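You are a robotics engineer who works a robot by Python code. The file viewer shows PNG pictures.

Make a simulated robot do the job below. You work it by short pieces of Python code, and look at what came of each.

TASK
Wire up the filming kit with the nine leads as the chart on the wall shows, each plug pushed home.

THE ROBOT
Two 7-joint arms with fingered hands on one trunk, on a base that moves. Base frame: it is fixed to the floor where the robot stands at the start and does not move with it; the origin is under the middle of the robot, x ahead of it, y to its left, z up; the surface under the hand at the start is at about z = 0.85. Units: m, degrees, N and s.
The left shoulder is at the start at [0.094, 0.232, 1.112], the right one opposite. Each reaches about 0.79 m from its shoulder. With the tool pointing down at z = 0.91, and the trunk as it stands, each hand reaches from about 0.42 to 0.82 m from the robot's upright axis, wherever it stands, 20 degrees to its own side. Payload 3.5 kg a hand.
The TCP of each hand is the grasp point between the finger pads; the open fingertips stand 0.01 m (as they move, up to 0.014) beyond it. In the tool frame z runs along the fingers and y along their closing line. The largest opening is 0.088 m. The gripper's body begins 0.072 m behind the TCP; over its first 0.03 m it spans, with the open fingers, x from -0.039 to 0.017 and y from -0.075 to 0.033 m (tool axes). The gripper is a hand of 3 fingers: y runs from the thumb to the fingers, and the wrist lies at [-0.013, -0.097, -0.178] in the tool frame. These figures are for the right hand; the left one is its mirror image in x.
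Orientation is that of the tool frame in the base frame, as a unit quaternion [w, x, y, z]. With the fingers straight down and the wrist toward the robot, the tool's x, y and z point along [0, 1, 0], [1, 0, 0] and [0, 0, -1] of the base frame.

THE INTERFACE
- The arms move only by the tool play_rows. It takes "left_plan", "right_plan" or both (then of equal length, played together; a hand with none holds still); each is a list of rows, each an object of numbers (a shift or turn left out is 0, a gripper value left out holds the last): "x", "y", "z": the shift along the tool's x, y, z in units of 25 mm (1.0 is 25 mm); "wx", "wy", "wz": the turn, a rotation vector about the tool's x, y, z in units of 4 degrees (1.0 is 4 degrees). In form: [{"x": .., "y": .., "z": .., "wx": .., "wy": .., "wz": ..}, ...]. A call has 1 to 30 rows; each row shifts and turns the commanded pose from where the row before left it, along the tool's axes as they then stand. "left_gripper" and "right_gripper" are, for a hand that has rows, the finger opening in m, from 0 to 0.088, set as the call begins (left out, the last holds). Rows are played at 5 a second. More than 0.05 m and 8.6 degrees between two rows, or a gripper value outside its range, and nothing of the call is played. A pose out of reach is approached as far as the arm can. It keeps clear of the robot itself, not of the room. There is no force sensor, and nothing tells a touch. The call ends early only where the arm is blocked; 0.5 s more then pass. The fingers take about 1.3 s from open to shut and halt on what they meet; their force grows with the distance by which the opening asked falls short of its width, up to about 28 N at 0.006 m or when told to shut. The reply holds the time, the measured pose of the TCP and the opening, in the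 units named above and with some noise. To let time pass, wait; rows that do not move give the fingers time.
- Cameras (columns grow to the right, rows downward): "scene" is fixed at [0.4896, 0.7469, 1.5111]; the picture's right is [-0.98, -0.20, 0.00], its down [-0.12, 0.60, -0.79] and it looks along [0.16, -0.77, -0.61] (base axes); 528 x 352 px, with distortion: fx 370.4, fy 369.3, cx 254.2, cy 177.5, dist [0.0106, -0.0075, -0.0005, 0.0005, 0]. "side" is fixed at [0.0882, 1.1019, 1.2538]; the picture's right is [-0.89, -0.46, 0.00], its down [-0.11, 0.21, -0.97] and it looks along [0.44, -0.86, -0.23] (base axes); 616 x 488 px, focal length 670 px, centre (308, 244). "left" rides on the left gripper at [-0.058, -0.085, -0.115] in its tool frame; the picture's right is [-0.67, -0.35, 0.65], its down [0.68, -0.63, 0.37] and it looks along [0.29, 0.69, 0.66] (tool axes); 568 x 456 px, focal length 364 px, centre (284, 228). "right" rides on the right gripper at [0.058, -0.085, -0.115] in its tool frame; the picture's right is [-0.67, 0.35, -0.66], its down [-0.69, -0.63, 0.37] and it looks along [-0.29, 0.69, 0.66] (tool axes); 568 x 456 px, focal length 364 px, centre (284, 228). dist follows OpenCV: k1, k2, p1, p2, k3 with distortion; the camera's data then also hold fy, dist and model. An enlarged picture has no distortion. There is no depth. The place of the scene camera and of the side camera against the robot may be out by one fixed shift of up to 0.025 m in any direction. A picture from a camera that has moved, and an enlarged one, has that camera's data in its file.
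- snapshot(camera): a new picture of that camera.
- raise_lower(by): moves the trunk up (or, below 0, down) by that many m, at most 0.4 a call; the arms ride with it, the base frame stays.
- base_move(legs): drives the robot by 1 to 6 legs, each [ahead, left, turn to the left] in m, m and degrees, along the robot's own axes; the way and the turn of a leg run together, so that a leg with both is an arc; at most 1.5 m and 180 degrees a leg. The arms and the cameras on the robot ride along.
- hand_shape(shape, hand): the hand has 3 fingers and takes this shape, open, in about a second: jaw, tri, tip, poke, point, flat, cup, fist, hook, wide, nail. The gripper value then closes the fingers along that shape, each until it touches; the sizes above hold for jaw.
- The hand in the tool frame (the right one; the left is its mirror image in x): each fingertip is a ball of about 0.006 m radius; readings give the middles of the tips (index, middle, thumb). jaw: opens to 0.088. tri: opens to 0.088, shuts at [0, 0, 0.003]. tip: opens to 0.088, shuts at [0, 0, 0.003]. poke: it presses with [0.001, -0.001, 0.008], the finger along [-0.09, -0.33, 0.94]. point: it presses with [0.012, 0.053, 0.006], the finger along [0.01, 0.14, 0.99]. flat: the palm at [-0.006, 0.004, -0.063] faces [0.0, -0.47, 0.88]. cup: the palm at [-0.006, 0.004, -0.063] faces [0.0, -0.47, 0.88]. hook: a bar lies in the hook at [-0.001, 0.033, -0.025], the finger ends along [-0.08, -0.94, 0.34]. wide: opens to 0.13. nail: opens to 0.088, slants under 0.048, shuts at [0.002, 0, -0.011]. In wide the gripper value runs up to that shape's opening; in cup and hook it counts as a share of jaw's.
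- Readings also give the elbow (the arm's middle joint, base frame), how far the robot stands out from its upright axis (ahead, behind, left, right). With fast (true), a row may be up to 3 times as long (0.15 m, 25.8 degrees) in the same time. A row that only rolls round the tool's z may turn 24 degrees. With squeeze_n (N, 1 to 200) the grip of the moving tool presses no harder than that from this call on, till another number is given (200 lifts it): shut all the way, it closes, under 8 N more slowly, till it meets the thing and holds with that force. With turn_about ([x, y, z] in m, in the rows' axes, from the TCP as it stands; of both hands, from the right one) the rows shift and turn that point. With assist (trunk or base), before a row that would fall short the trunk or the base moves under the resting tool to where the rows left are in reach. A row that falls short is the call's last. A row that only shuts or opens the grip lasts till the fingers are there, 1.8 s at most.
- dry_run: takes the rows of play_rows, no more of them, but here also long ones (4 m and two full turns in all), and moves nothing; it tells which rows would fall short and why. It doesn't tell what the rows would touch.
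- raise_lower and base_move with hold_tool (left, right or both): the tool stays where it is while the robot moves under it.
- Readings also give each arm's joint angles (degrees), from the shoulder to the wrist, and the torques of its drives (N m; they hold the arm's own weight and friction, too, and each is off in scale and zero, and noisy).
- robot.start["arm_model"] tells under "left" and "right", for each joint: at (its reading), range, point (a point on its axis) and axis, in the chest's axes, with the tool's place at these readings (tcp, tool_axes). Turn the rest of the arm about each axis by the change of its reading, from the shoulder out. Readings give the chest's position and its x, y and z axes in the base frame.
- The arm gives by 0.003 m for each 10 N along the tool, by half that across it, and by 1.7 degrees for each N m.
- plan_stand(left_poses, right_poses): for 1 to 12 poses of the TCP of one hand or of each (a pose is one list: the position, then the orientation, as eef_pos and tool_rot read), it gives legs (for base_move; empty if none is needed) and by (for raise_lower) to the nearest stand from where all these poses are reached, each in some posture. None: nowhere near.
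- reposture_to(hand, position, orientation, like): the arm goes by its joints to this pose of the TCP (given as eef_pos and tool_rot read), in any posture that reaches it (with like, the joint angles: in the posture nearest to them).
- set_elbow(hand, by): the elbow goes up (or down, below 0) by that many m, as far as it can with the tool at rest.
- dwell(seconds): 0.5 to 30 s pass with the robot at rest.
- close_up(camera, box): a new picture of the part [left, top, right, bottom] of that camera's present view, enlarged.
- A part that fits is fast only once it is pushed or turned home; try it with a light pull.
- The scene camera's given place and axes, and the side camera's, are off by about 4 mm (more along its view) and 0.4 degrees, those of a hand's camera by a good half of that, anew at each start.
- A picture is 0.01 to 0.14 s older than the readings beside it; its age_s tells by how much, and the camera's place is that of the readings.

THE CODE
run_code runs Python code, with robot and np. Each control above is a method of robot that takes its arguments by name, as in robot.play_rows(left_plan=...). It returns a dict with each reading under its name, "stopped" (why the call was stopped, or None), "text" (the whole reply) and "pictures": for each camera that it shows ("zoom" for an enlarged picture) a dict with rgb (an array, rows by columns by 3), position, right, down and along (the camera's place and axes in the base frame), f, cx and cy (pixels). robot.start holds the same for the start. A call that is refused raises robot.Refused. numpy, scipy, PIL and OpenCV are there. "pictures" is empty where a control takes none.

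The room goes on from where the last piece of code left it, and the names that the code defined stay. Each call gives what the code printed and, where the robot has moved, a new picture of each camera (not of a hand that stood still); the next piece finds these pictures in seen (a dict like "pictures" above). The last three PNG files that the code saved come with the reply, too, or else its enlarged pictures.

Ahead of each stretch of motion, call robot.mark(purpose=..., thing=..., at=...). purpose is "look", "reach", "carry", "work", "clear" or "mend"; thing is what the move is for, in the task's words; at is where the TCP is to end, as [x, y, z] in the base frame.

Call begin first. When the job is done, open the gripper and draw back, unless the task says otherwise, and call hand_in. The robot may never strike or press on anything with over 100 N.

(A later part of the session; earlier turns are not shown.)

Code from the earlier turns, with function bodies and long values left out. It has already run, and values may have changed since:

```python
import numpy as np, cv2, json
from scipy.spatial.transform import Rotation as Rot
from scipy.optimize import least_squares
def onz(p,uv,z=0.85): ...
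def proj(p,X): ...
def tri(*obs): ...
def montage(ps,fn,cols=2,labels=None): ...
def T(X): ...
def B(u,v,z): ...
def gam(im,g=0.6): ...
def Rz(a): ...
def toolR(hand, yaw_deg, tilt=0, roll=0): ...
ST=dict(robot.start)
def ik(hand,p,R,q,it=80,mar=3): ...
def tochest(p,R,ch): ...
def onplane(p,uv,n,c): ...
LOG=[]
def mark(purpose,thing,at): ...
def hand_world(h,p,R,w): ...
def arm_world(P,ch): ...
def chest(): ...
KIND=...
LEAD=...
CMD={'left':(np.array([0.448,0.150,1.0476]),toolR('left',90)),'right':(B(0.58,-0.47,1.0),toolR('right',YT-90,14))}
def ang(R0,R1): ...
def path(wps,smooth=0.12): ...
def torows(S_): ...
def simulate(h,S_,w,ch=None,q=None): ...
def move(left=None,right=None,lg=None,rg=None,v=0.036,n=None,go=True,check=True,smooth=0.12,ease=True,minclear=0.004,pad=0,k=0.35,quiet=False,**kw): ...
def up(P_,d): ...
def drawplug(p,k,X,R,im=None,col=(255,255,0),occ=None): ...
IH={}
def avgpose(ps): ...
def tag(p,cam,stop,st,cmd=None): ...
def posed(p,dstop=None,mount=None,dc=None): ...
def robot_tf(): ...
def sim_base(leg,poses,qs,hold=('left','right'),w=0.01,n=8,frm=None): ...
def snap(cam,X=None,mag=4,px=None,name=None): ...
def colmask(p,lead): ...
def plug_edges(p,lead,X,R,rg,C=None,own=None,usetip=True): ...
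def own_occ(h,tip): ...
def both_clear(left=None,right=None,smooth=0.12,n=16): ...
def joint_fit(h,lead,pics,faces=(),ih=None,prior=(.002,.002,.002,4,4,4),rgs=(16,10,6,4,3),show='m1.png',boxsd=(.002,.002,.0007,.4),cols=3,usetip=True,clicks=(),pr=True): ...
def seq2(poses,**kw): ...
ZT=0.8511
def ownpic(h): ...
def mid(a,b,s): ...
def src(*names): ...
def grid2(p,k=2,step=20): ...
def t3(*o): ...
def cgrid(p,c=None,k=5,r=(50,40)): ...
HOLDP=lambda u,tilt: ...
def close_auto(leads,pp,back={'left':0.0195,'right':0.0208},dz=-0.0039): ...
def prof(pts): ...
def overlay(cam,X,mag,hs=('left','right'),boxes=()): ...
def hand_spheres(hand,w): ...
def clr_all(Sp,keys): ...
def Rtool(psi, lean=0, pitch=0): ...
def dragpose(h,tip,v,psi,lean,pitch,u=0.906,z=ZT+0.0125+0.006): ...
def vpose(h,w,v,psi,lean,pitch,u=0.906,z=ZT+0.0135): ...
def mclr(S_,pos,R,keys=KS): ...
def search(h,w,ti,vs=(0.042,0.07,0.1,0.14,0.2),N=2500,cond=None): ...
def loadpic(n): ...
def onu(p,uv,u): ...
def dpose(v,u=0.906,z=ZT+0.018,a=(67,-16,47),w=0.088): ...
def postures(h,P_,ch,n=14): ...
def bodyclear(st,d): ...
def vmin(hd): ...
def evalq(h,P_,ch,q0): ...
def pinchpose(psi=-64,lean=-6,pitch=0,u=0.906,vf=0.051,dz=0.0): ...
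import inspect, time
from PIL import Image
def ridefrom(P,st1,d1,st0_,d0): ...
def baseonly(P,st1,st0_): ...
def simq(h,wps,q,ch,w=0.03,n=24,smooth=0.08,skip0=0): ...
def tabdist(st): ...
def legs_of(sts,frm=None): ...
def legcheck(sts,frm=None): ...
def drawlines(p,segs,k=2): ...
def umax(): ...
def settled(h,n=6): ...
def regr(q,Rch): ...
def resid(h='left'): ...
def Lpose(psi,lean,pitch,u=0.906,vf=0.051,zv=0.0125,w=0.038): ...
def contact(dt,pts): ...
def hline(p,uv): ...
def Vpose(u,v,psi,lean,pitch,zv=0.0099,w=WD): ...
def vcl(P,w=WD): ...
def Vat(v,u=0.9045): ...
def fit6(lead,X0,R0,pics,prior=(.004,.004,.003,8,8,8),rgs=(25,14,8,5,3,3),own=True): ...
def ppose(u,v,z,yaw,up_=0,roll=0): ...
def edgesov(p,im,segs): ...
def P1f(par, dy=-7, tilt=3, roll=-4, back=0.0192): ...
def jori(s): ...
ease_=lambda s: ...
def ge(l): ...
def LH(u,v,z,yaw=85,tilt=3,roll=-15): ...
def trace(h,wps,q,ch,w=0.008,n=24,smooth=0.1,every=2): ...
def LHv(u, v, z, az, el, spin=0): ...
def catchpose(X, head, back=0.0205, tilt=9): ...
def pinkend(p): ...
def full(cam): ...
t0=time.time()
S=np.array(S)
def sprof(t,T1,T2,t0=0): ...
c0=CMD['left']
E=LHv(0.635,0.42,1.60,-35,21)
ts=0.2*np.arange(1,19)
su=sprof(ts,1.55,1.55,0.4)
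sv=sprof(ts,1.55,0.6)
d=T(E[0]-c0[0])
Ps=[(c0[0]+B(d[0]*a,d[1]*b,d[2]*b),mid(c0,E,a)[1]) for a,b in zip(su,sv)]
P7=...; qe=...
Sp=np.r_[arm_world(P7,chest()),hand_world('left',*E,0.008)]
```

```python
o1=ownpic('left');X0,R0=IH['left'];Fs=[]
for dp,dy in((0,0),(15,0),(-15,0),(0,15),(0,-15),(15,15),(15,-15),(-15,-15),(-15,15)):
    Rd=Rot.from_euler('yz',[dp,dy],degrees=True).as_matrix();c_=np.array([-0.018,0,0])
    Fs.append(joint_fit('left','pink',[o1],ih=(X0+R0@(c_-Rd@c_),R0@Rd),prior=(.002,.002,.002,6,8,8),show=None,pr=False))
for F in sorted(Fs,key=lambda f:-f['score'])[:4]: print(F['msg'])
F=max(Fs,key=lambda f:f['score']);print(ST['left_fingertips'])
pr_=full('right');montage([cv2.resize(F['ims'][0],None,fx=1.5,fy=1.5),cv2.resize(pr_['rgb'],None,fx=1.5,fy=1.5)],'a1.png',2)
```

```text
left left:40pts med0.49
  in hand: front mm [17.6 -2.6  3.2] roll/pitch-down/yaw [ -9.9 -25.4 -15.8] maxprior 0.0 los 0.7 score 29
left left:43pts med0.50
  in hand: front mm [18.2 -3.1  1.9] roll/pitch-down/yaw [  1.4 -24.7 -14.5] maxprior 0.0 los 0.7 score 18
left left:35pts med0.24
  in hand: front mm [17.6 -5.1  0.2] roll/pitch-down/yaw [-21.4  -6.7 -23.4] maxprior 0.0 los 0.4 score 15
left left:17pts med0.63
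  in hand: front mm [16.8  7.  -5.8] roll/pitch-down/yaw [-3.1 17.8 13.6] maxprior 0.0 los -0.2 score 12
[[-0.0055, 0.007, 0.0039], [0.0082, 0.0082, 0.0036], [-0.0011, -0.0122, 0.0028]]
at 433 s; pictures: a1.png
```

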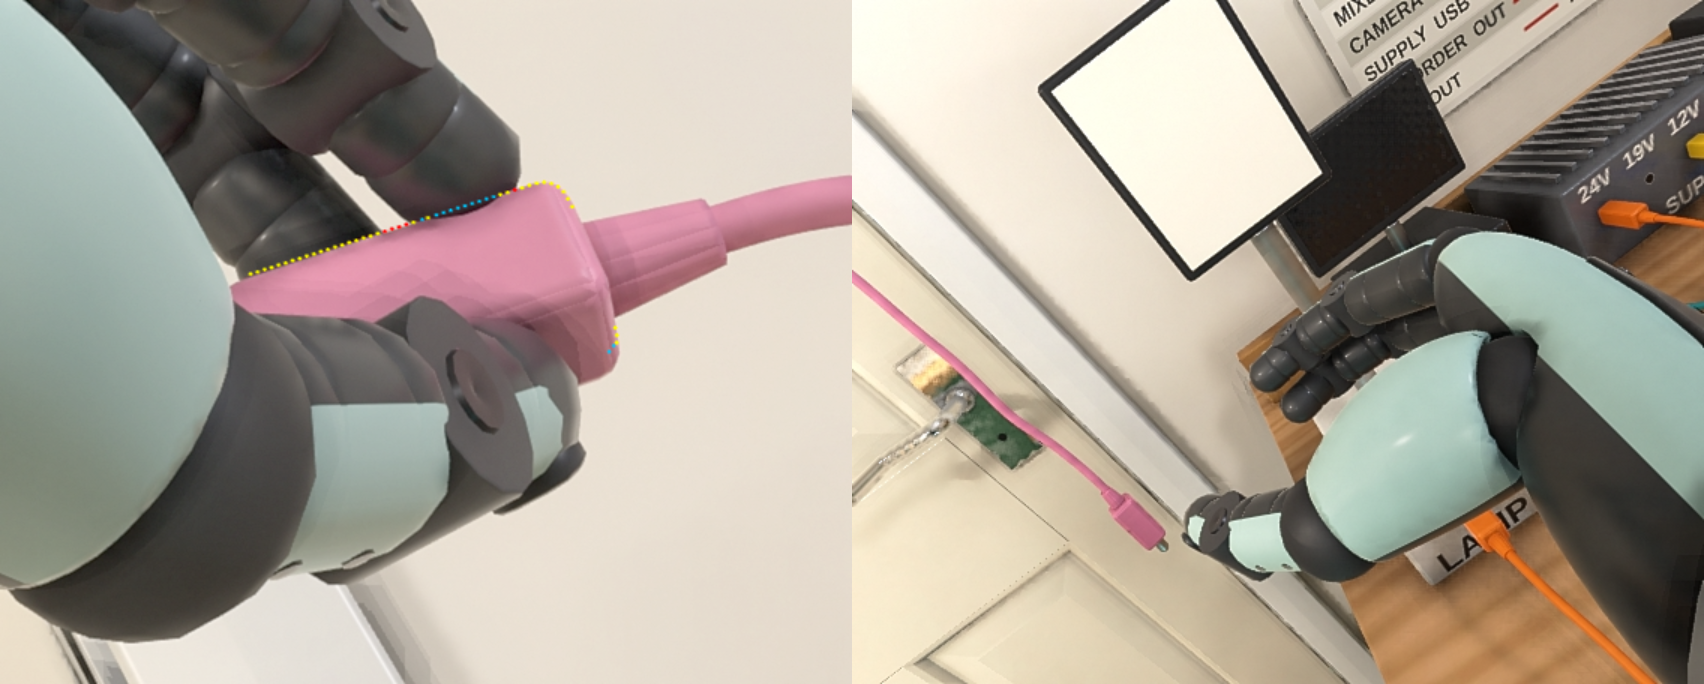

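```python
IH['left']=F['ih']
SF=(-0.14,-0.15,-8);stn=robot_tf()
Ef=LHv(0.37,-0.345,1.585,-45,22,90);E=baseonly(Ef,SF,stn);print(T(E[0]),'tool x',T(E[1][:,0]).round(2),'rot',ang(CMD['left'][1],E[1]))
RRf=(B(0.30,-0.53,1.03),Rtool(5,0,-12));RRn=baseonly(RRf,SF,stn);print(T(RRn[0]))
c0=CMD['left'];cr=CMD['right'];n=22;ts=0.2*np.arange(1,n+1);sp=sprof(ts,1.55,1.55,1.1);so=sprof(ts,3.0,0.5);sr=sprof(ts,2.9,0.7)
PsL=[(c0[0]+a*(E[0]-c0[0]),mid(c0,E,b)[1]) for a,b in zip(sp,so)]
Y=path([cr,(B(0.33,0.10,1.04),mid(cr,RRn,0.55)[1]),RRn])[0];PsR=[(lambda y:(y[:3],Rot.from_quat(y[3:]).as_matrix()))(np.array([np.interp(s*300,np.arange(301),Y[:,j]) for j in range(7)])) for s in sr]
print(simulate('left',PsL,0.008)[0]);print(simulate('right',PsR,0.036)[0])
print('steps',[round(max(f(a,b) for a,b in zip([c]+P_[:-1],P_)),3) for c,P_ in((c0,PsL),(cr,PsR)) for f in(lambda a,b:ang(a[1],b[1]),lambda a,b:np.linalg.norm(a[0]-b[0]))])
print('lead to right hand',[round(float((np.linalg.norm((hand_world('right',*b,0.036)[:,:2]-(a[0][:2]+(1-s)*B(-0.025,-0.055,0)[:2])),axis=1)-hand_world('right',*b,0.036)[:,3]).min()),2) for a,b,s in zip(PsL,PsR,so)])
qL=np.array(ST['left_joint angles']);qR=np.array(ST['right_joint angles'])
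for a,b in zip(PsL,PsR): qL=ik('left',*tochest(*a,chest()),qL,mar=1)[0];qR=ik('right',*tochest(*b,chest()),qR,mar=1)[0]
M2=(-0.07,0.44,-33);legcheck([M2,SF]);LG=legs_of([M2,SF])
o=sim_base(LG[0],{'left':E,'right':RRn},{'left':qL,'right':qR},hold=(),w=0.03,n=4);o=sim_base(LG[1],{h:o[h][1] for h in o},{h:o[h][0] for h in o},hold=(),w=0.03,n=4,frm=M2)
try: print(robot.dry_run(left_plan=torows([c0]+PsL),right_plan=torows([cr]+PsR))['text'][:400])
except Exception as e: print(e)
```

```text
[0.3316 0.0992 1.585 ] tool x [0.04 0.37 0.93] rot 84.62052371189152
[0.1428 0.0401 1.03  ]
left: hand (0.2828, 'frame', 0, 0) arm (0.2164, 'wall', 5, 7) joint margin (27, 1, 20) ikerr 0.0001 end [143.  25. -48.  54.  51. -49. -25.] sw -91
right: hand (0.0933, 'panel', 14, 0) arm (0.1273, 'table', 10, 0) joint margin (16, 4, 16) ikerr 0.0002 end [ 60. 110. -39. 128.  94. -52.  55.] sw 78
steps [np.float64(5.641), np.float64(0.055), np.float64(5.703), np.float64(0.032)]
lead to right hand [0.13, 0.15, 0.18, 0.21, 0.24, 0.28, 0.3, 0.32, 0.34, 0.34, 0.33, 0.32, 0.3, 0.28, 0.26, 0.24, 0.22, 0.2, 0.18, 0.17, 0.17, 0.17]
[-0.035 -0.302 26.9  ] [np.float64(0.06), np.float64(0.065), np.float64(0.071), np.float64(0.078), np.float64(0.086), np.float64(0.085), np.float64(0.085), np.float64(0.086), np.float64(0.089), np.float64(0.093), np.float64(0.099)]
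[ 0.142 -0.582 25.   ] [np.float64(0.099), np.float64(0.086), np.float64(0.09), np.float64(0.103), np.float64(0.114), np.float64(0.122), np.float64(0.132), np.float64(0.14), np.float64(0.146), np.float64(0.15), np.float64(0.151)]
 base: left hand (0.4212, 'panel', 51) arm (0.2489, 'panel', 5) margin (27, 1) ikerr 0.0001 [143.  24. -48.  52.  51. -48. -25.] sw -91 end [0.3098 0.0477 1.585 ]
 base: right hand (0.4469, 'plug_lamp', 12) arm (0.3572, 'table', 0) margin (16, 4) ikerr 0.0000 [ 60. 110. -39. 128.  95. -51.  54.] sw 78 end [ 0.1682 -0.0903  1.03  ]
 base: left hand (0.4045, 'sidewall', 18) arm (0.3197, 'table', 0) margin (27, 1) ikerr 0.0001 [143.  24. -48.  52.  51. -48. -25.] sw -91 end [ 0.37  -0.345  1.585]
 base: right hand (0.1906, 'sidewall', 49) arm (0.0455, 'sidewall', 5) margin (16, 4) ikerr 0.0000 [ 60. 110. -39. 128.  95. -51.  54.] sw 78 end [ 0.3  -0.53  1.03]
every row is in reach
left fingertips at the last pose, as now bent (base frame): [[0.308, 0.143, 1.583], [0.307, 0.148, 1.597], [0.322, 0.159, 1.583]]
right fingertips at the last pose, as now bent (base frame): [[0.157, 0.051, 1.032], [0.148, 0.04, 1.032], [0.116, 0.076, 1.022]]
at 436 s; pictures: scene, side
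```

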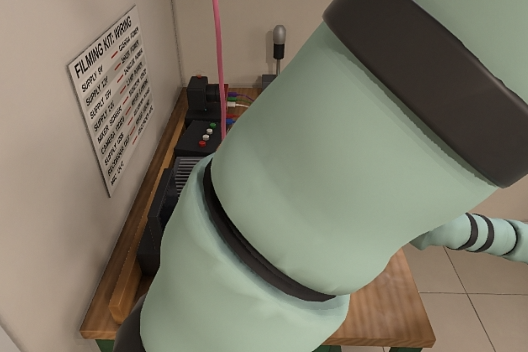

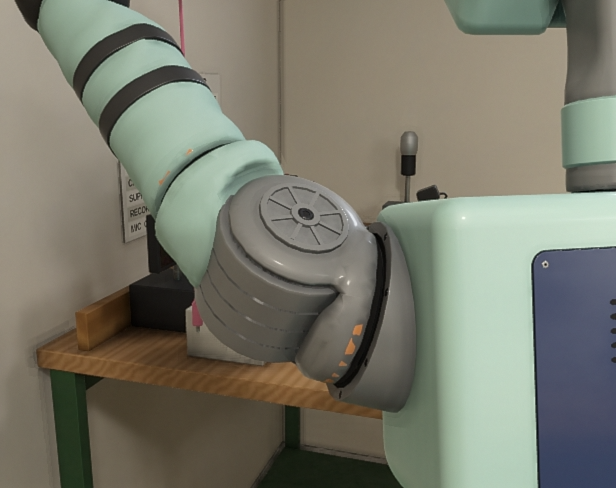

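```python
n=23;ts=0.2*np.arange(1,n+1);sp=sprof(ts,1.55,1.9,1.1);so=sprof(ts,2.4,0.4);sr=sprof(ts,2.9,0.7)
PsL=[(c0[0]+a*(E[0]-c0[0]),mid(c0,E,b)[1]) for a,b in zip(sp,so)]
PsR=[(lambda y:(y[:3],Rot.from_quat(y[3:]).as_matrix()))(np.array([np.interp(s*300,np.arange(301),Y[:,j]) for j in range(7)])) for s in sr]
mark('carry','pink lead',E[0])
r=seq2({'left':PsL,'right':PsR},right_gripper=0.028)
print(ST['left_fingertips'],ST['left_joint angles'],ST['right_joint angles'],ST['stands out'])
Image.fromarray(cv2.resize(ownpic('left')['rgb'],None,fx=1.3,fy=1.3)).save('a1.png')
```

```text
left reading minus command mm [-1.3  0.4  0.6] deg 0.3 w 0.0036 force [ 0.5 -3.6  3.8]
right reading minus command mm [-0.1 -0.7 -3.1] deg 0.27 w 0.0278 force [ 2.5 -7.2 -6. ]
[[-0.0051, 0.0011, 0.0024], [0.0109, 0.0075, 0.004], [0.0003, -0.0102, 0.0024]] [140.7, 23.2, -42.5, 54.7, 48.7, -51.4, -26.4] [59.6, 109.3, -38.2, 128.3, 93.4, -52.0, 55.6] [0.544, 0.263, 0.297, 0.598]
at 442 s; pictures: scene, right, left, side, a1.png
```

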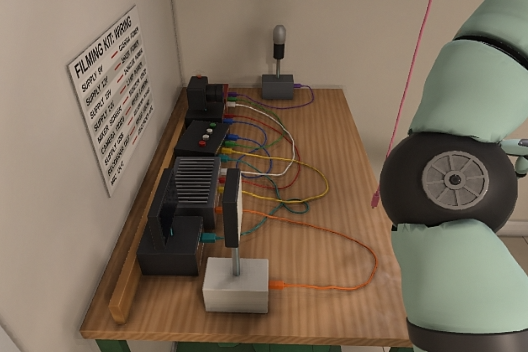

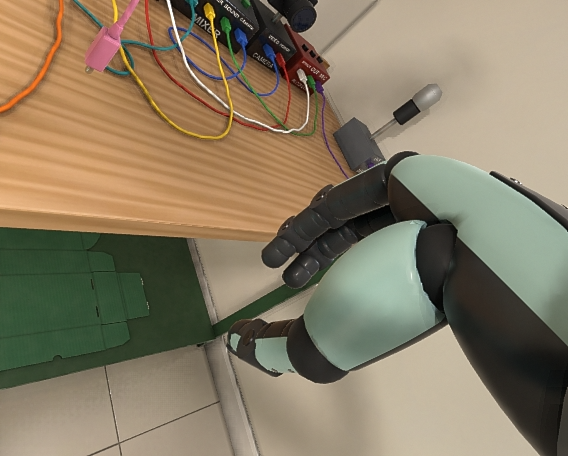

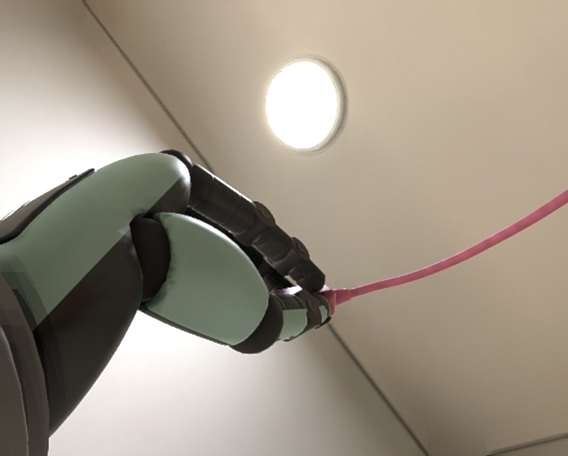

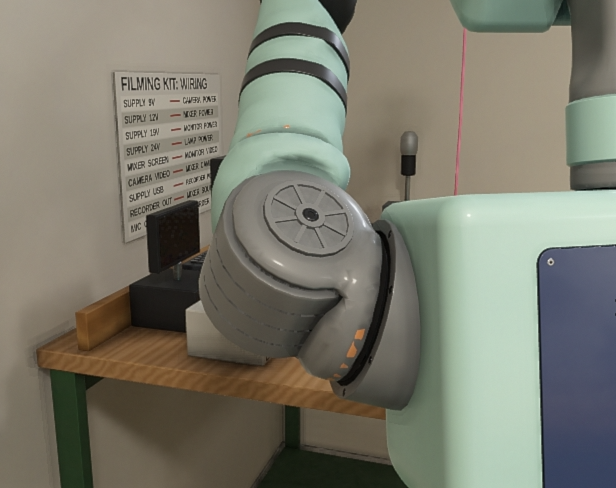

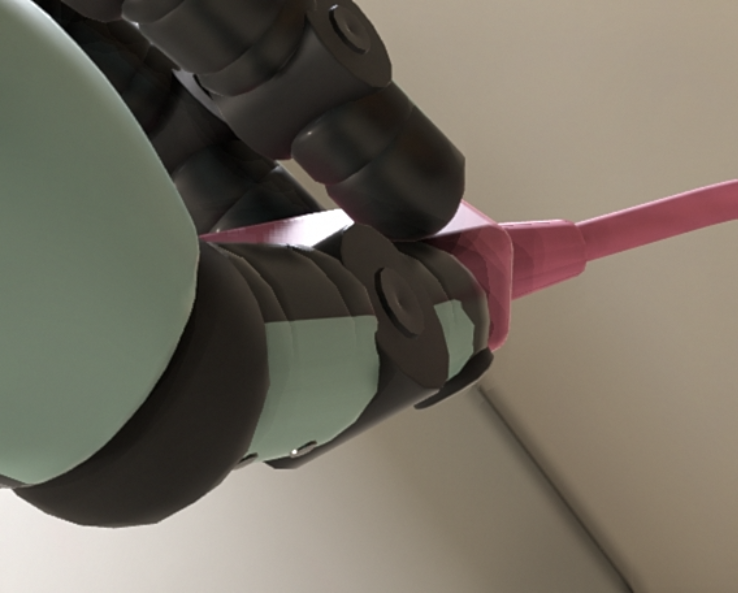

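```python
c0=CMD['left'];Rn=c0[1]
tr=np.array([T(c0[0]),[0.345,0.072,1.572],[0.355,0.055,1.548],[0.356,0.075,1.515],[0.356,0.125,1.475],[0.36,0.17,1.425],[0.385,0.205,1.375],[0.43,0.21,1.325],[0.47,0.18,1.28]]);tk=np.array([0,0.8,1.6,2.1,2.6,3.1,3.6,4.1,4.8])
from scipy.interpolate import CubicSpline
cs=CubicSpline(tk,tr,bc_type='clamped');ts=0.2*np.arange(1,25);Re=Rz(12)@Rn
Ps=[(B(*cs(t)),mid((0,Rn),(0,Re),np.clip((t-1.6)/3.2,0,1))[1]) for t in ts]
t=simulate('left',Ps,0.008);print(t[0]);assert t[1]>0.02 and t[2]>0.02
mark('carry','pink lead',Ps[-1][0])
r=seq2({'left':Ps})
print(ST['left_fingertips'],ST['left_joint angles'])
Image.fromarray(cv2.resize(ownpic('left')['rgb'],None,fx=1.3,fy=1.3)).save('a1.png')
```

```text
left: hand (0.1735, 'panel', 50, 23) arm (0.1166, 'panel', 5, 17) joint margin (13, 4, 20) ikerr 0.0002 end [ 89.  47. -43. 128.  22. -83.   7.] sw -106
left reading minus command mm [-0.9  0.1 -0.3] deg 0.16 w 0.0025 force [-0.9  4.8 -0.5]
[[-0.0051, 0.0011, 0.0024], [0.008, 0.0079, 0.0043], [-0.0015, -0.0098, 0.0018]] [89.7, 47.5, -43.4, 128.6, 22.4, -84.3, 8.7]
at 448 s; pictures: scene, left, side, a1.png
```

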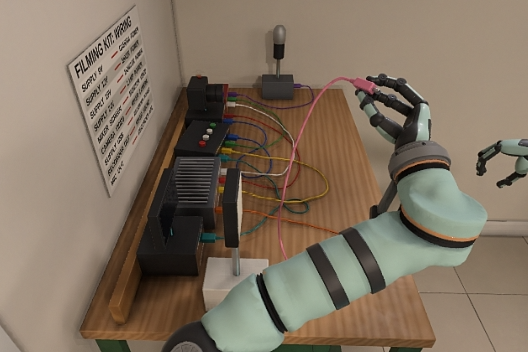

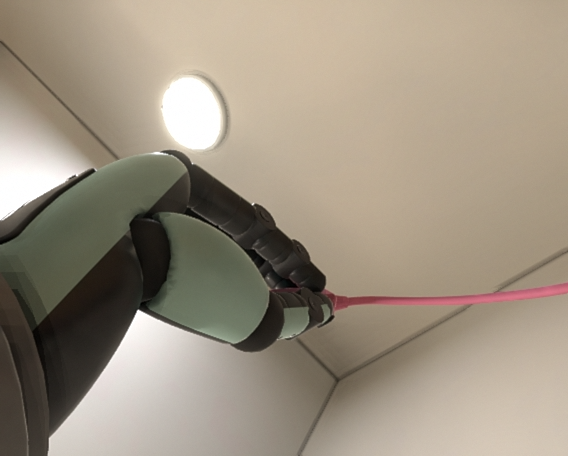

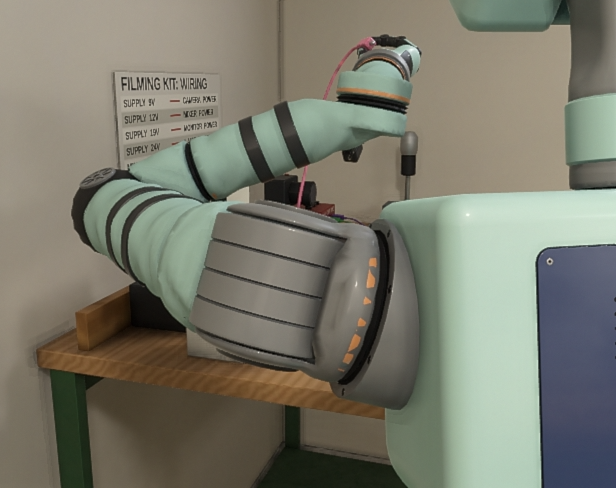

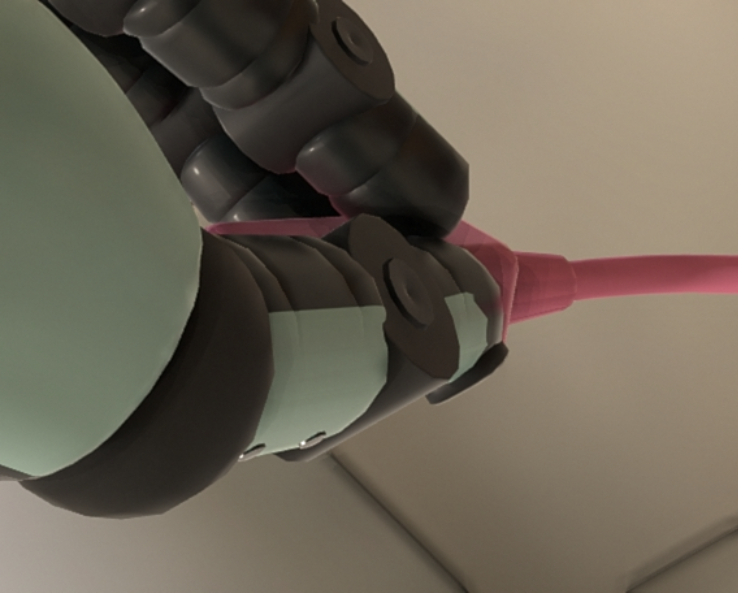

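```python
pr_=full('right');sA=snap('scene',CMD['left'][0],5);sdA=snap('side',CMD['left'][0],6);oA=ownpic('left')
montage([cv2.resize(pr_['rgb'],None,fx=1.6,fy=1.6),cv2.resize(gam(full('scene')['rgb'][100:330,230:460]),None,fx=3.2,fy=3.2,interpolation=cv2.INTER_CUBIC)],'a1.png',2)
montage([cv2.resize(gam(p['rgb']),None,fx=1.5,fy=1.5) for p in(sA,sdA)],'a2.png',2)
```

```text
at 449 s; pictures: a1.png, a2.png
```

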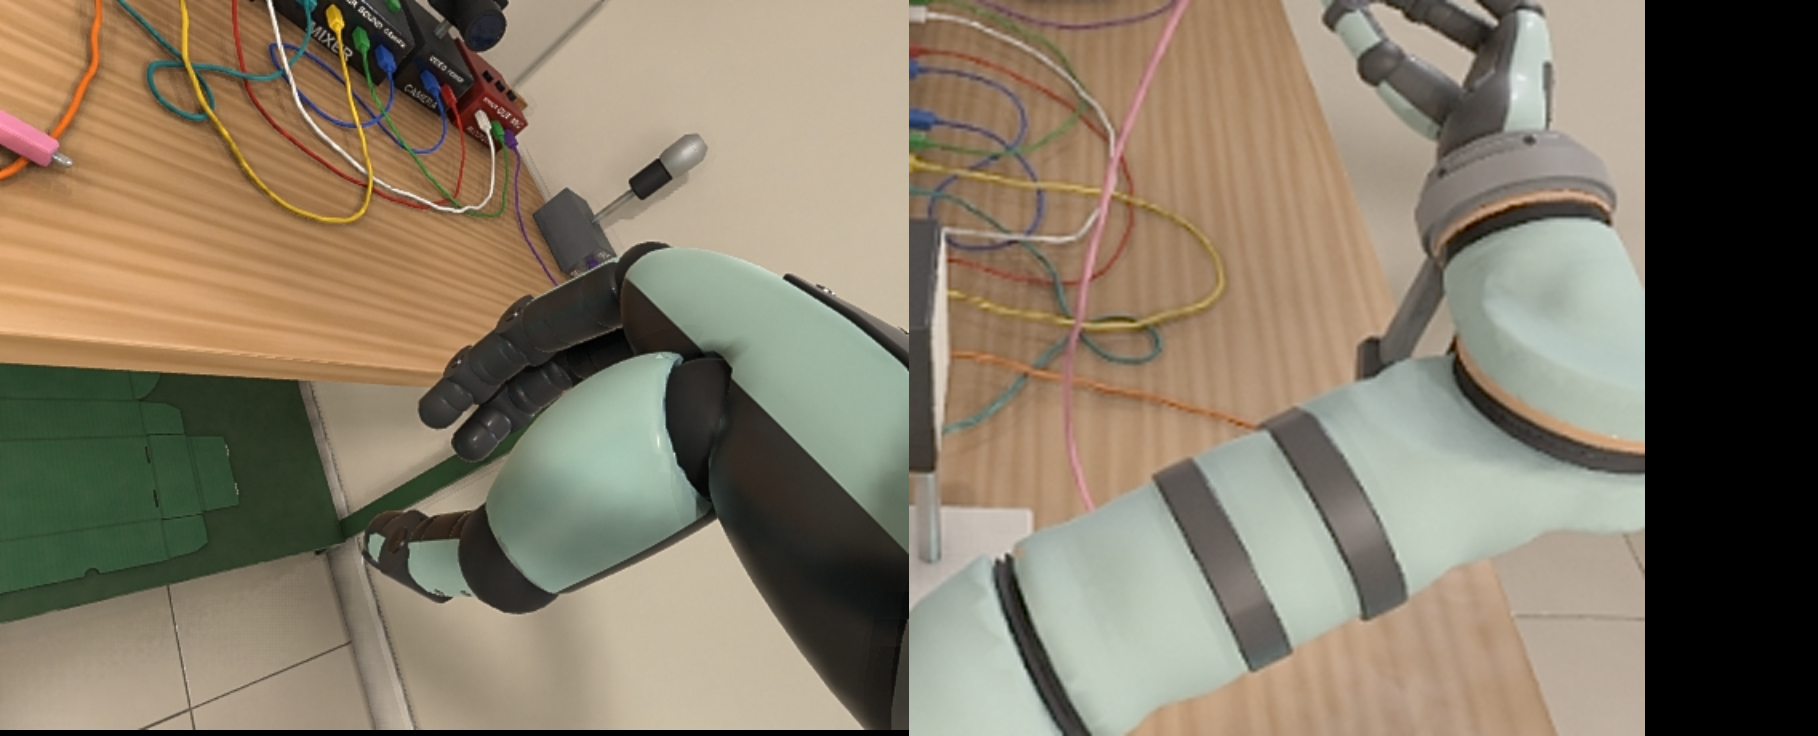

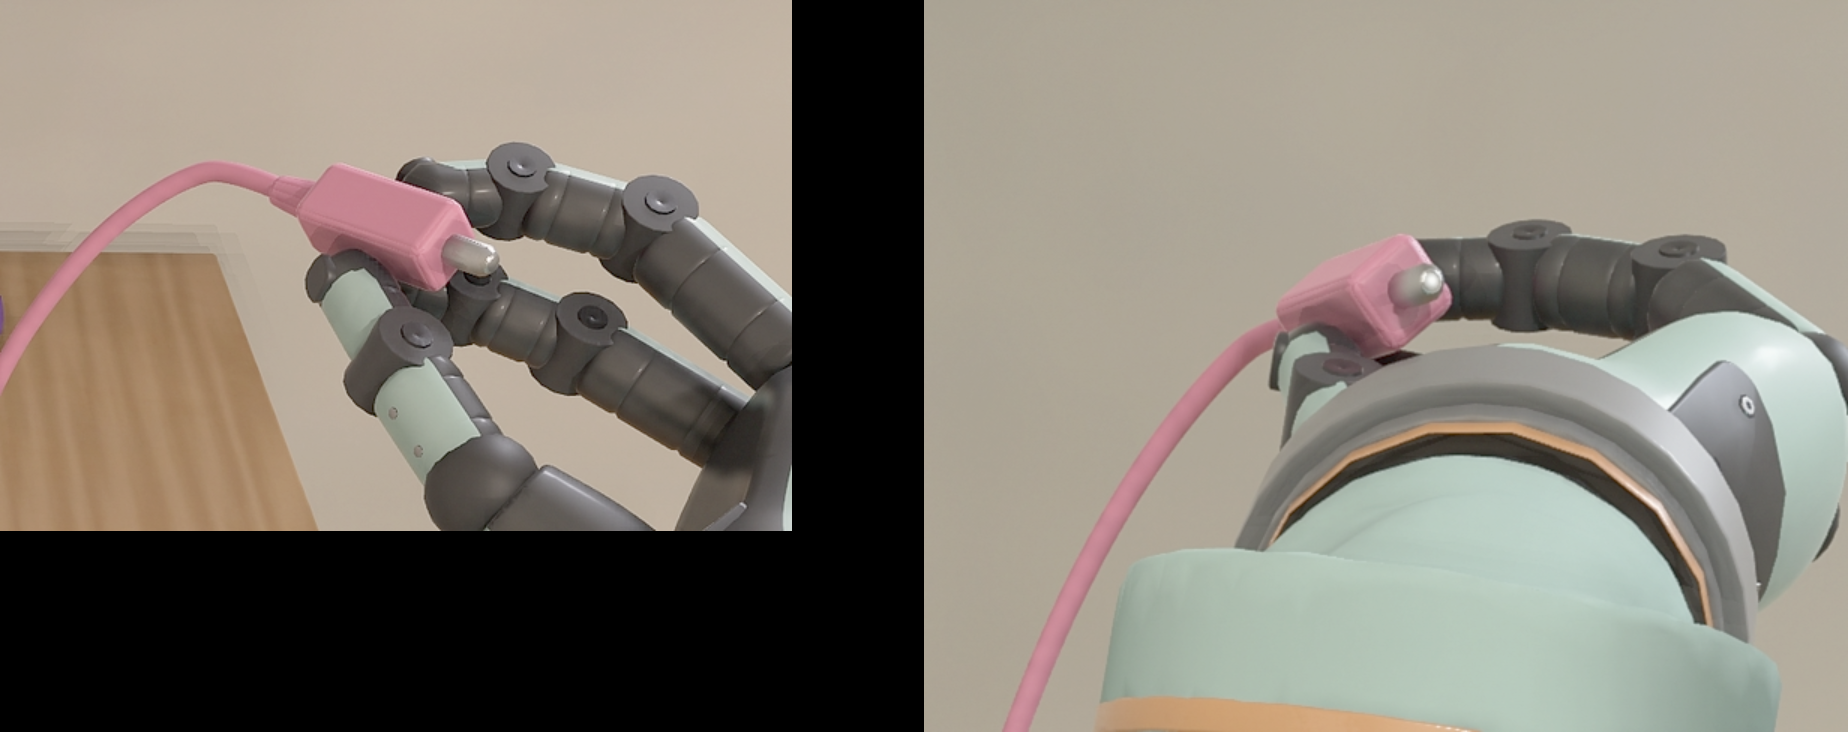

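```python
zB=snap('right',px=(50,92),mag=5.7);q=posed(zB);Image.fromarray(cv2.resize(gam(zB['rgb']),None,fx=1.8,fy=1.8)).save('a1.png')
qf=posed(pr_)
print('front',T(onz(qf,(31.5,96),ZT+0.010)),'tip',T(onz(qf,(45.5,102),ZT+0.012)),'body at picture edge',T(onz(qf,(0,81),ZT+0.007)))
print('orange',[T(onz(qf,(x/1.6,y/1.6),ZT+0.002)).round(3).tolist() for x,y in((100,0),(95,65),(78,105),(60,128),(20,168),(0,175))])
```

```text
front [0.4008 0.0467 0.8611] tip [0.3966 0.037  0.8631] body at picture edge [0.4103 0.0678 0.8581]
orange [[0.585, -0.004, 0.853], [0.507, 0.009, 0.853], [0.46, 0.024, 0.853], [0.433, 0.036, 0.853], [0.392, 0.059, 0.853], [0.383, 0.068, 0.853]]
at 449 s; pictures: a1.png
```

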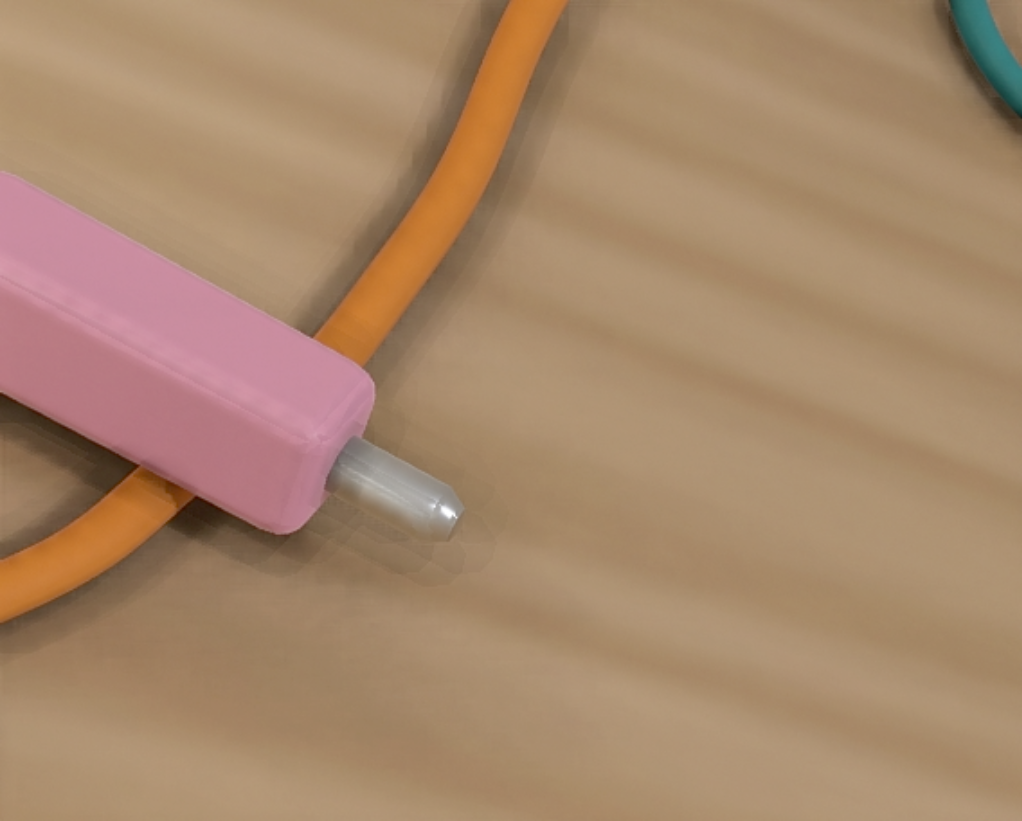

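```python
PB,ims=fit6('pink',*ppose(0.401,0.047,ZT+0.0112,-114,10),[zB],prior=(.006,.006,.001,4,3,6),own=False)
# the held plug, from the two fixed cameras
x,R=CMD['left'];best=None
tipA=tri((posed(sA),(488/1.5,260/1.5)),(posed(sdA),((1432-924)/1.5,281/1.5)))[0];frA=tri((posed(sA),(447/1.5,246/1.5)),(posed(sdA),((1405-924)/1.5,290/1.5)))[0]
rearA=onplane(posed(sA),(305/1.5,197/1.5),frA,posed(sA)['along']) if 0 else None
d=(tipA-frA)/np.linalg.norm(tipA-frA);print(R.T@(frA-x),R.T@d)
n_=R@np.array([0.0100,0.0177,0.002]);n_/=np.linalg.norm(n_);d-=n_*(d@n_);d/=np.linalg.norm(d);RA=np.c_[d,n_,np.cross(d,n_)]
PA,ia=fit6('pink',frA,RA,[sA,sdA],prior=(.003,.003,.003,12,12,12));IHA=(R.T@(PA[0]-x),R.T@PA[1]);print('A in tool: front',(IHA[0]*1000).round(1),'dir',IHA[1][:,0].round(2),'side',IHA[1][:,1].round(2))
montage([cv2.resize(i,(620,490)) for i in ims+ia],'a1.png',3)
def gpose(h,PP,back=0.0205,dz=0.0039,tilt=9):
    X,Rp=PP;Rt=Rp@toolR(h,0,tilt,0);return X-back*Rp[:,0]+dz*Rp[:,2],Rt
GB=gpose('right',PB);print(T(GB[0]),[round(float(T(GB[0]+GB[1]@np.array(t))[2]-ZT),4) for t in((0.005,0.02,0.003),(-0.009,0.02,0.003),(0,-0.02,0.003))])
AB=up(GB,0.022)
WR=[(B(0.33,0.07,0.98),mid(CMD['right'],AB,0.7)[1]),up(GB,0.06),AB]
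move(right=WR,go=False);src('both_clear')
```

```text
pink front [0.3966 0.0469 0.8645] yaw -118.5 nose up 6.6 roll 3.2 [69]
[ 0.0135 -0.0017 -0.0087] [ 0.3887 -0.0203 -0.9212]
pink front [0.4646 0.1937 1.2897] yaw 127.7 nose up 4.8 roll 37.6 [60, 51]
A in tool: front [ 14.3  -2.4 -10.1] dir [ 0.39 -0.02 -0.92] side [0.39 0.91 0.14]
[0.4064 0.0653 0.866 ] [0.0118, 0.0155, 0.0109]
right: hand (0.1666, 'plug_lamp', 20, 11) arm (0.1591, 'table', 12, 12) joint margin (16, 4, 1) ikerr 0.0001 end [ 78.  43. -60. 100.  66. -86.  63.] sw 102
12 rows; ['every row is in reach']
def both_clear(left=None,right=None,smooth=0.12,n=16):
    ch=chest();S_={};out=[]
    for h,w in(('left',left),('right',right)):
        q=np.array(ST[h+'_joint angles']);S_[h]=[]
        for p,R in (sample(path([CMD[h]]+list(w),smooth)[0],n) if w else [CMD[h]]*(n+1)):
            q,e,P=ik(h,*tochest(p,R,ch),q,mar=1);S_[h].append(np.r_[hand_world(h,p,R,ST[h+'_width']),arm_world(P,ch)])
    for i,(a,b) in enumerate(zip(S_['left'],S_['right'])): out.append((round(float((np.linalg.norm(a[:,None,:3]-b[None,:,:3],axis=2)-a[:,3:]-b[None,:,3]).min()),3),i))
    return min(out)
at 449 s; pictures: scene, side, a1.png
```

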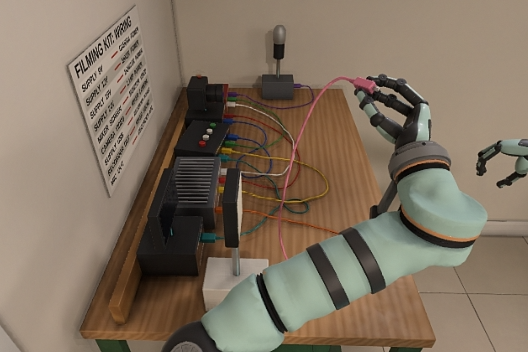

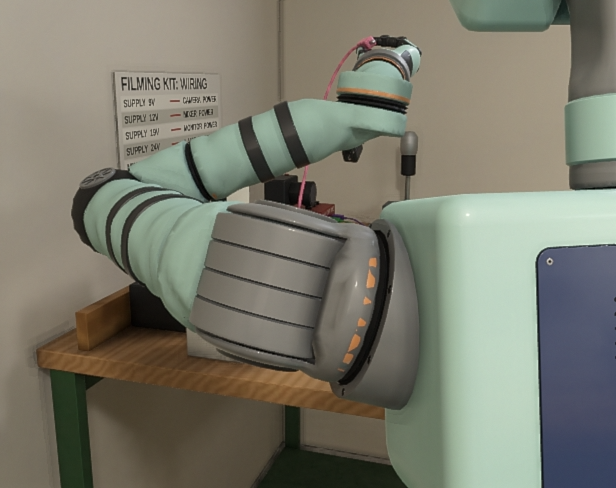

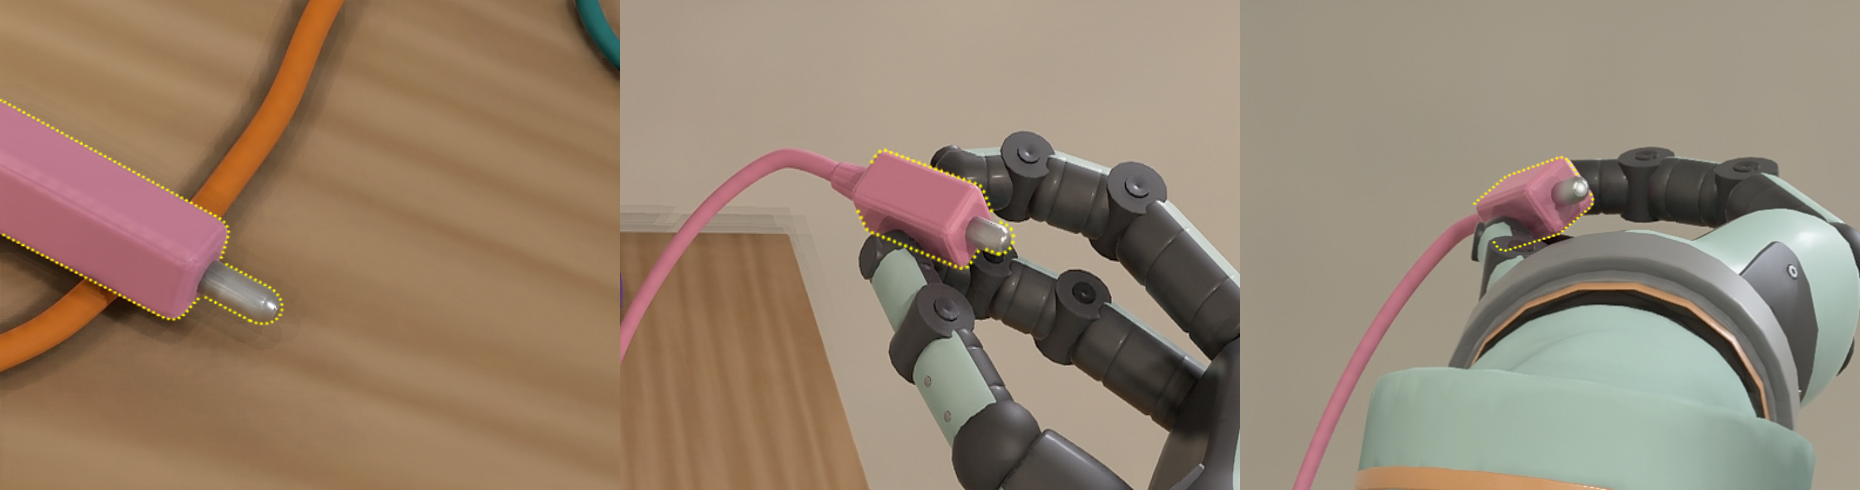

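```python
PB=ppose(0.3995,0.0468,ZT+0.011,-117,9,0);GB=gpose('right',PB);AB=up(GB,0.024)
WR=[(B(0.33,0.07,0.98),mid(CMD['right'],AB,0.7)[1]),up(GB,0.06),AB]
print(both_clear(right=WR))
mark('reach','pink lead, far plug',AB[0])
r=move(right=WR,pad=1)
zB2=snap('right',PB[0]-0.012*PB[1][:,0],3.6);zB2['tool']=avgpose([zB2['tool'],CMD['right']])
PB2,ims=fit6('pink',*PB,[zB2],prior=(.004,.004,.0007,4,3,5))
montage([cv2.resize(i,None,fx=1.6,fy=1.6) for i in ims],'a1.png',1)
```

```text
(0.118, 12)
right: hand (0.1591, 'plug_lamp', 21, 11) arm (0.1615, 'table', 11, 12) joint margin (17, 4, 0) ikerr 0.0001 end [ 80.  41. -62.  97.  69. -89.  61.] sw 101
12 rows; ['every row is in reach']
right at [0.4129 0.0713 0.8855] err mm [ 0.5 -0.7 -0.1] deg 0.27 w 0.0278 q [80.6, 41.6, -62.1, 98.5, 69.3, -89.3, 61.8] elbow [0.0572 0.1307 1.0431]
pink front [0.3987 0.0479 0.8637] yaw -115.0 nose up 1.7 roll -2.0 [44]
at 452 s; pictures: scene, right, side, a1.png
```

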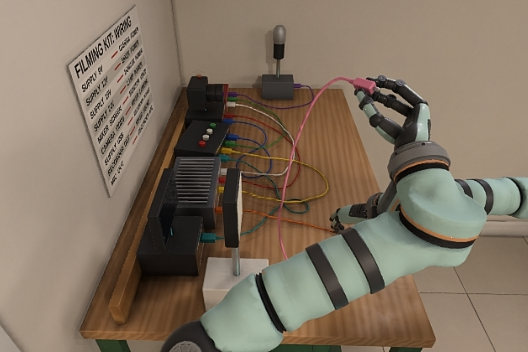

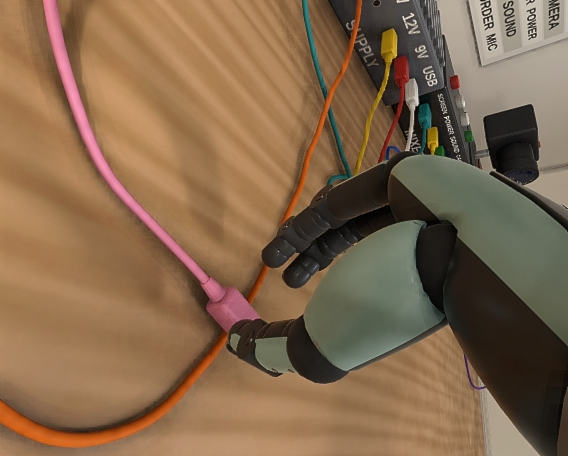

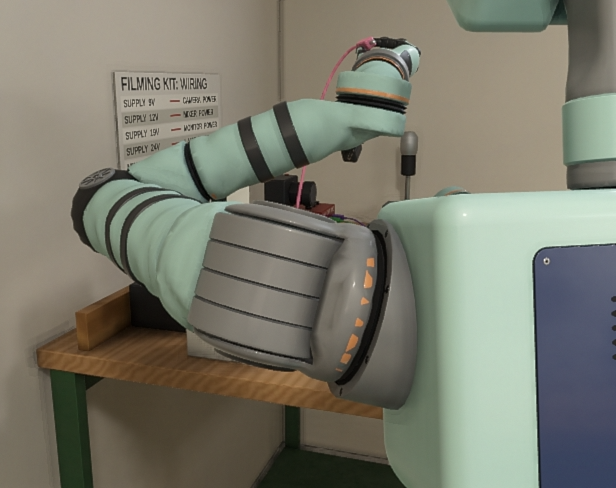

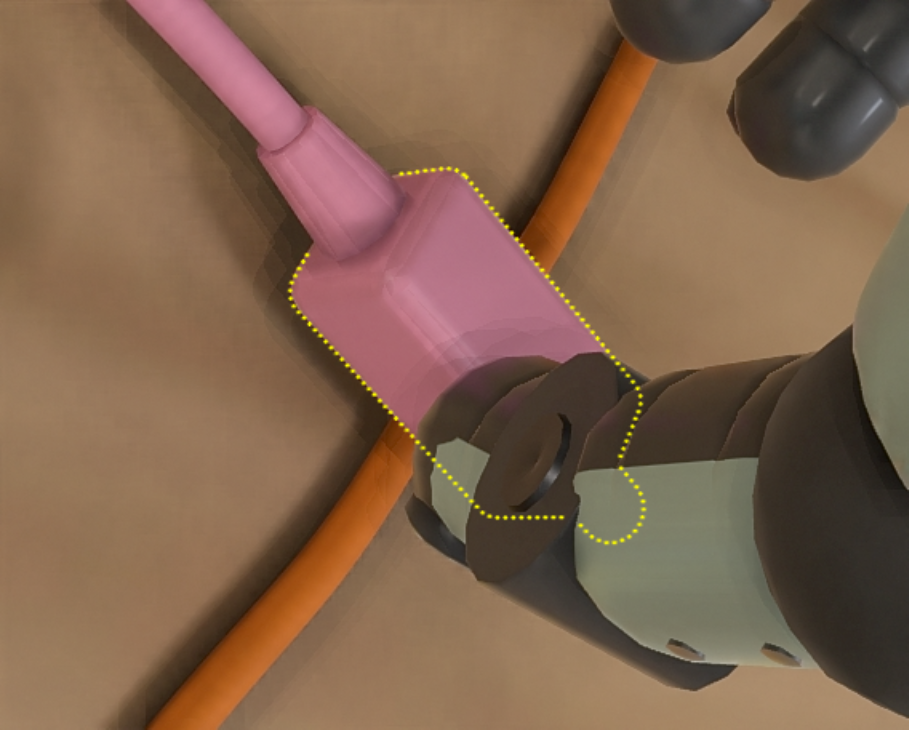

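```python
def fit6b(lead,X0,R0,pics,owns,prior=(.004,.004,.003,8,8,8),rgs=(25,14,8,5,3,3),sd=0.0006):
    k=KIND[LEAD[lead]];Q=[posed(p) for p in pics];pr=np.array(prior);z=np.zeros(6+3*len(Q))
    f6=lambda z:(X0+z[:3]*pr[:3],R0@Rot.from_rotvec(np.radians(z[3:6]*pr[3:])).as_matrix())
    for rg in rgs:
        X,R=f6(z);D=[plug_edges(q,lead,X+sd*z[6+3*i:9+3*i],R,rg if q['cam'] in('left','right') else max(2.5,rg*.6),None,own_occ(q['cam'],ST[q['cam']+'_fingertips'][2]) if o else None,False) for i,(q,o) in enumerate(zip(Q,owns))]
        def f(z):
            X,R=f6(z);r=np.concatenate([np.zeros(0)]+[np.sum((np.atleast_2d(proj(q,d[0]@R.T+X+sd*z[6+3*i:9+3*i]))-d[1])*d[2],1)*0.6 for i,(q,d) in enumerate(zip(Q,D)) if len(d[0])]);c=max(1.0,rg/3)
            return np.r_[np.sign(r)*c*np.sqrt(np.log1p((r/c)**2)),z]
        z=least_squares(f,z).x
    X,R=f6(z);d=T(R[:,0]);print(lead,'front',T(X).round(4),'yaw',round(np.degrees(np.arctan2(d[1],d[0])),1),'nose up',round(np.degrees(np.arcsin(d[2])),1),'roll',round(np.degrees(np.arctan2(R[2,1],R[2,2])),1),[len(d_[0]) for d_ in D],'shifts mm',(sd*z[6:]*1000).round(1))
    return [(X+sd*z[6+3*i:9+3*i],R) for i in range(len(Q))],[drawplug(q,k,X+sd*z[6+3*i:9+3*i],R) for i,q in enumerate(Q)]
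PBs,ims=fit6b('pink',*ppose(0.3985,0.047,ZT+0.0115,-116,5),[zB,zB2],[0,1],prior=(.004,.004,.003,8,8,8),sd=0.0008)
montage([cv2.resize(i,None,fx=1.6,fy=1.6) for i in ims],'a1.png',2)
q=posed(zB2);print('orange',[T(onz(q,(x/1.6,y/1.6),ZT+0.002)).round(4).tolist() for x,y in((637,55),(535,255),(400,440),(300,590),(180,725))])
X,R=PBs[1];print('along/left of front, mm',[(R.T@(onz(q,(x/1.6,y/1.6),ZT+0.002)-X)*1000).round(1).tolist() for x,y in((637,55),(535,255),(400,440),(300,590),(180,725))])
```

```text
pink front [0.397  0.0477 0.8651] yaw -118.0 nose up 6.2 roll -0.0 [64, 46] shifts mm [-0.6 -0.8 -0.3  0.5  0.8  0.5]
orange [[0.4397, 0.0331, 0.8531], [0.4172, 0.0438, 0.8531], [0.3985, 0.057, 0.8531], [0.3858, 0.0652, 0.8531], [0.3755, 0.0745, 0.8531]]
along/left of front, mm [[-7.5, 44.4, -11.7], [-6.4, 19.5, -11.9], [-9.3, -3.2, -11.5], [-10.5, -18.2, -11.4], [-13.8, -31.7, -11.0]]
at 452 s; pictures: a1.png
```

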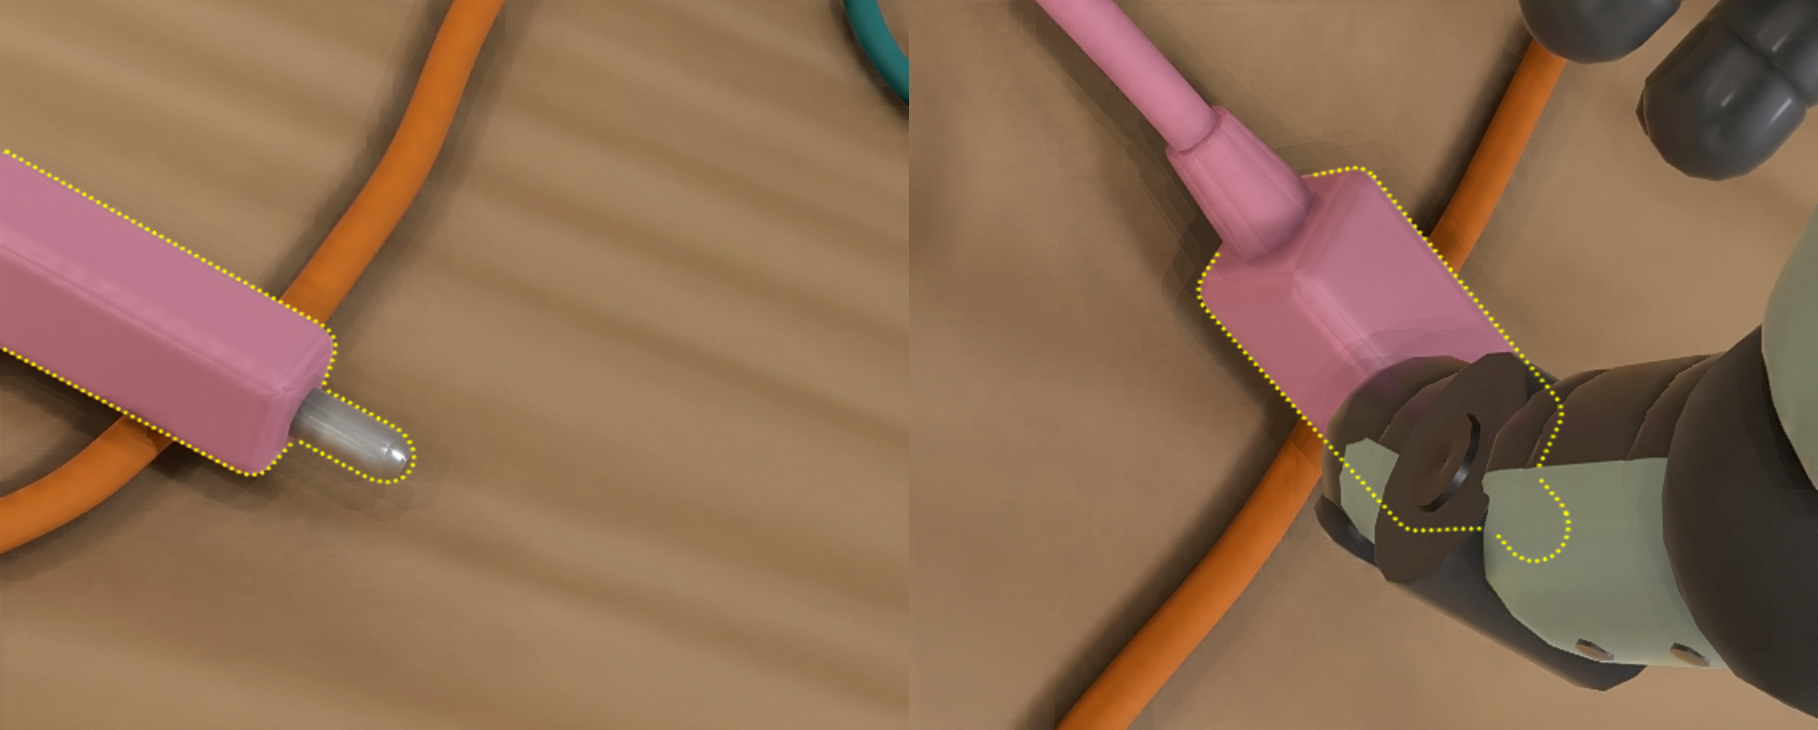

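```python
X,R=PBs[1];los=X-posed(zB2)['position'];los/=np.linalg.norm(los);PB=(X+0.0022*los,R);print(T(PB[0]))
GB=gpose('right',PB,back=0.0205,dz=0.0036);print(T(GB[0]),[round(float(T(GB[0]+GB[1]@np.array(t))[2]-ZT),4) for t in((0.005,0.02,0.003),(-0.009,0.02,0.003),(0,-0.02,0.003))])
c0=CMD['right'];mark('reach','pink lead, far plug',GB[0])
r=seq2({'right':[mid(c0,GB,s) for s in(0.25,0.65,0.92,1,1)]})
zB3=snap('right',PB[0]-0.012*PB[1][:,0],3.6);zB3['tool']=avgpose([zB3['tool'],CMD['right']])
PBs3,ims=fit6b('pink',*PB,[zB2,zB3],[1,1],prior=(.003,.003,.003,5,5,5),sd=0.0004,rgs=(14,8,5,3,3))
x,Rt=zB3['tool'];X,R=PBs3[1];print('front vs TCP (ahead,left,up) mm',(R.T@(X-x)*1000).round(1),'los',(R.T@(X-posed(zB3)['position'])/np.linalg.norm(X-posed(zB3)['position'])).round(2))
Image.fromarray(cv2.resize(ims[1],None,fx=1.6,fy=1.6)).save('a1.png')
```

```text
[0.3978 0.0468 0.8642]
[0.4076 0.0651 0.8656] [0.0103, 0.0139, 0.0116]
right reading minus command mm [ 0.7 -0.  -0.5] deg 0.53 w 0.0278 force [ 1.9 -2.3 -0.2]
pink front [0.3978 0.0486 0.8649] yaw -117.0 nose up 4.3 roll -0.3 [48, 36] shifts mm [ 0.  -0.1  0.2 -0.   0.1 -0.1]
front vs TCP (ahead,left,up) mm [18.7 -1.4 -2.1] los [ 0.59  0.5  -0.63]
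at 453 s; pictures: scene, right, side, a1.png
```

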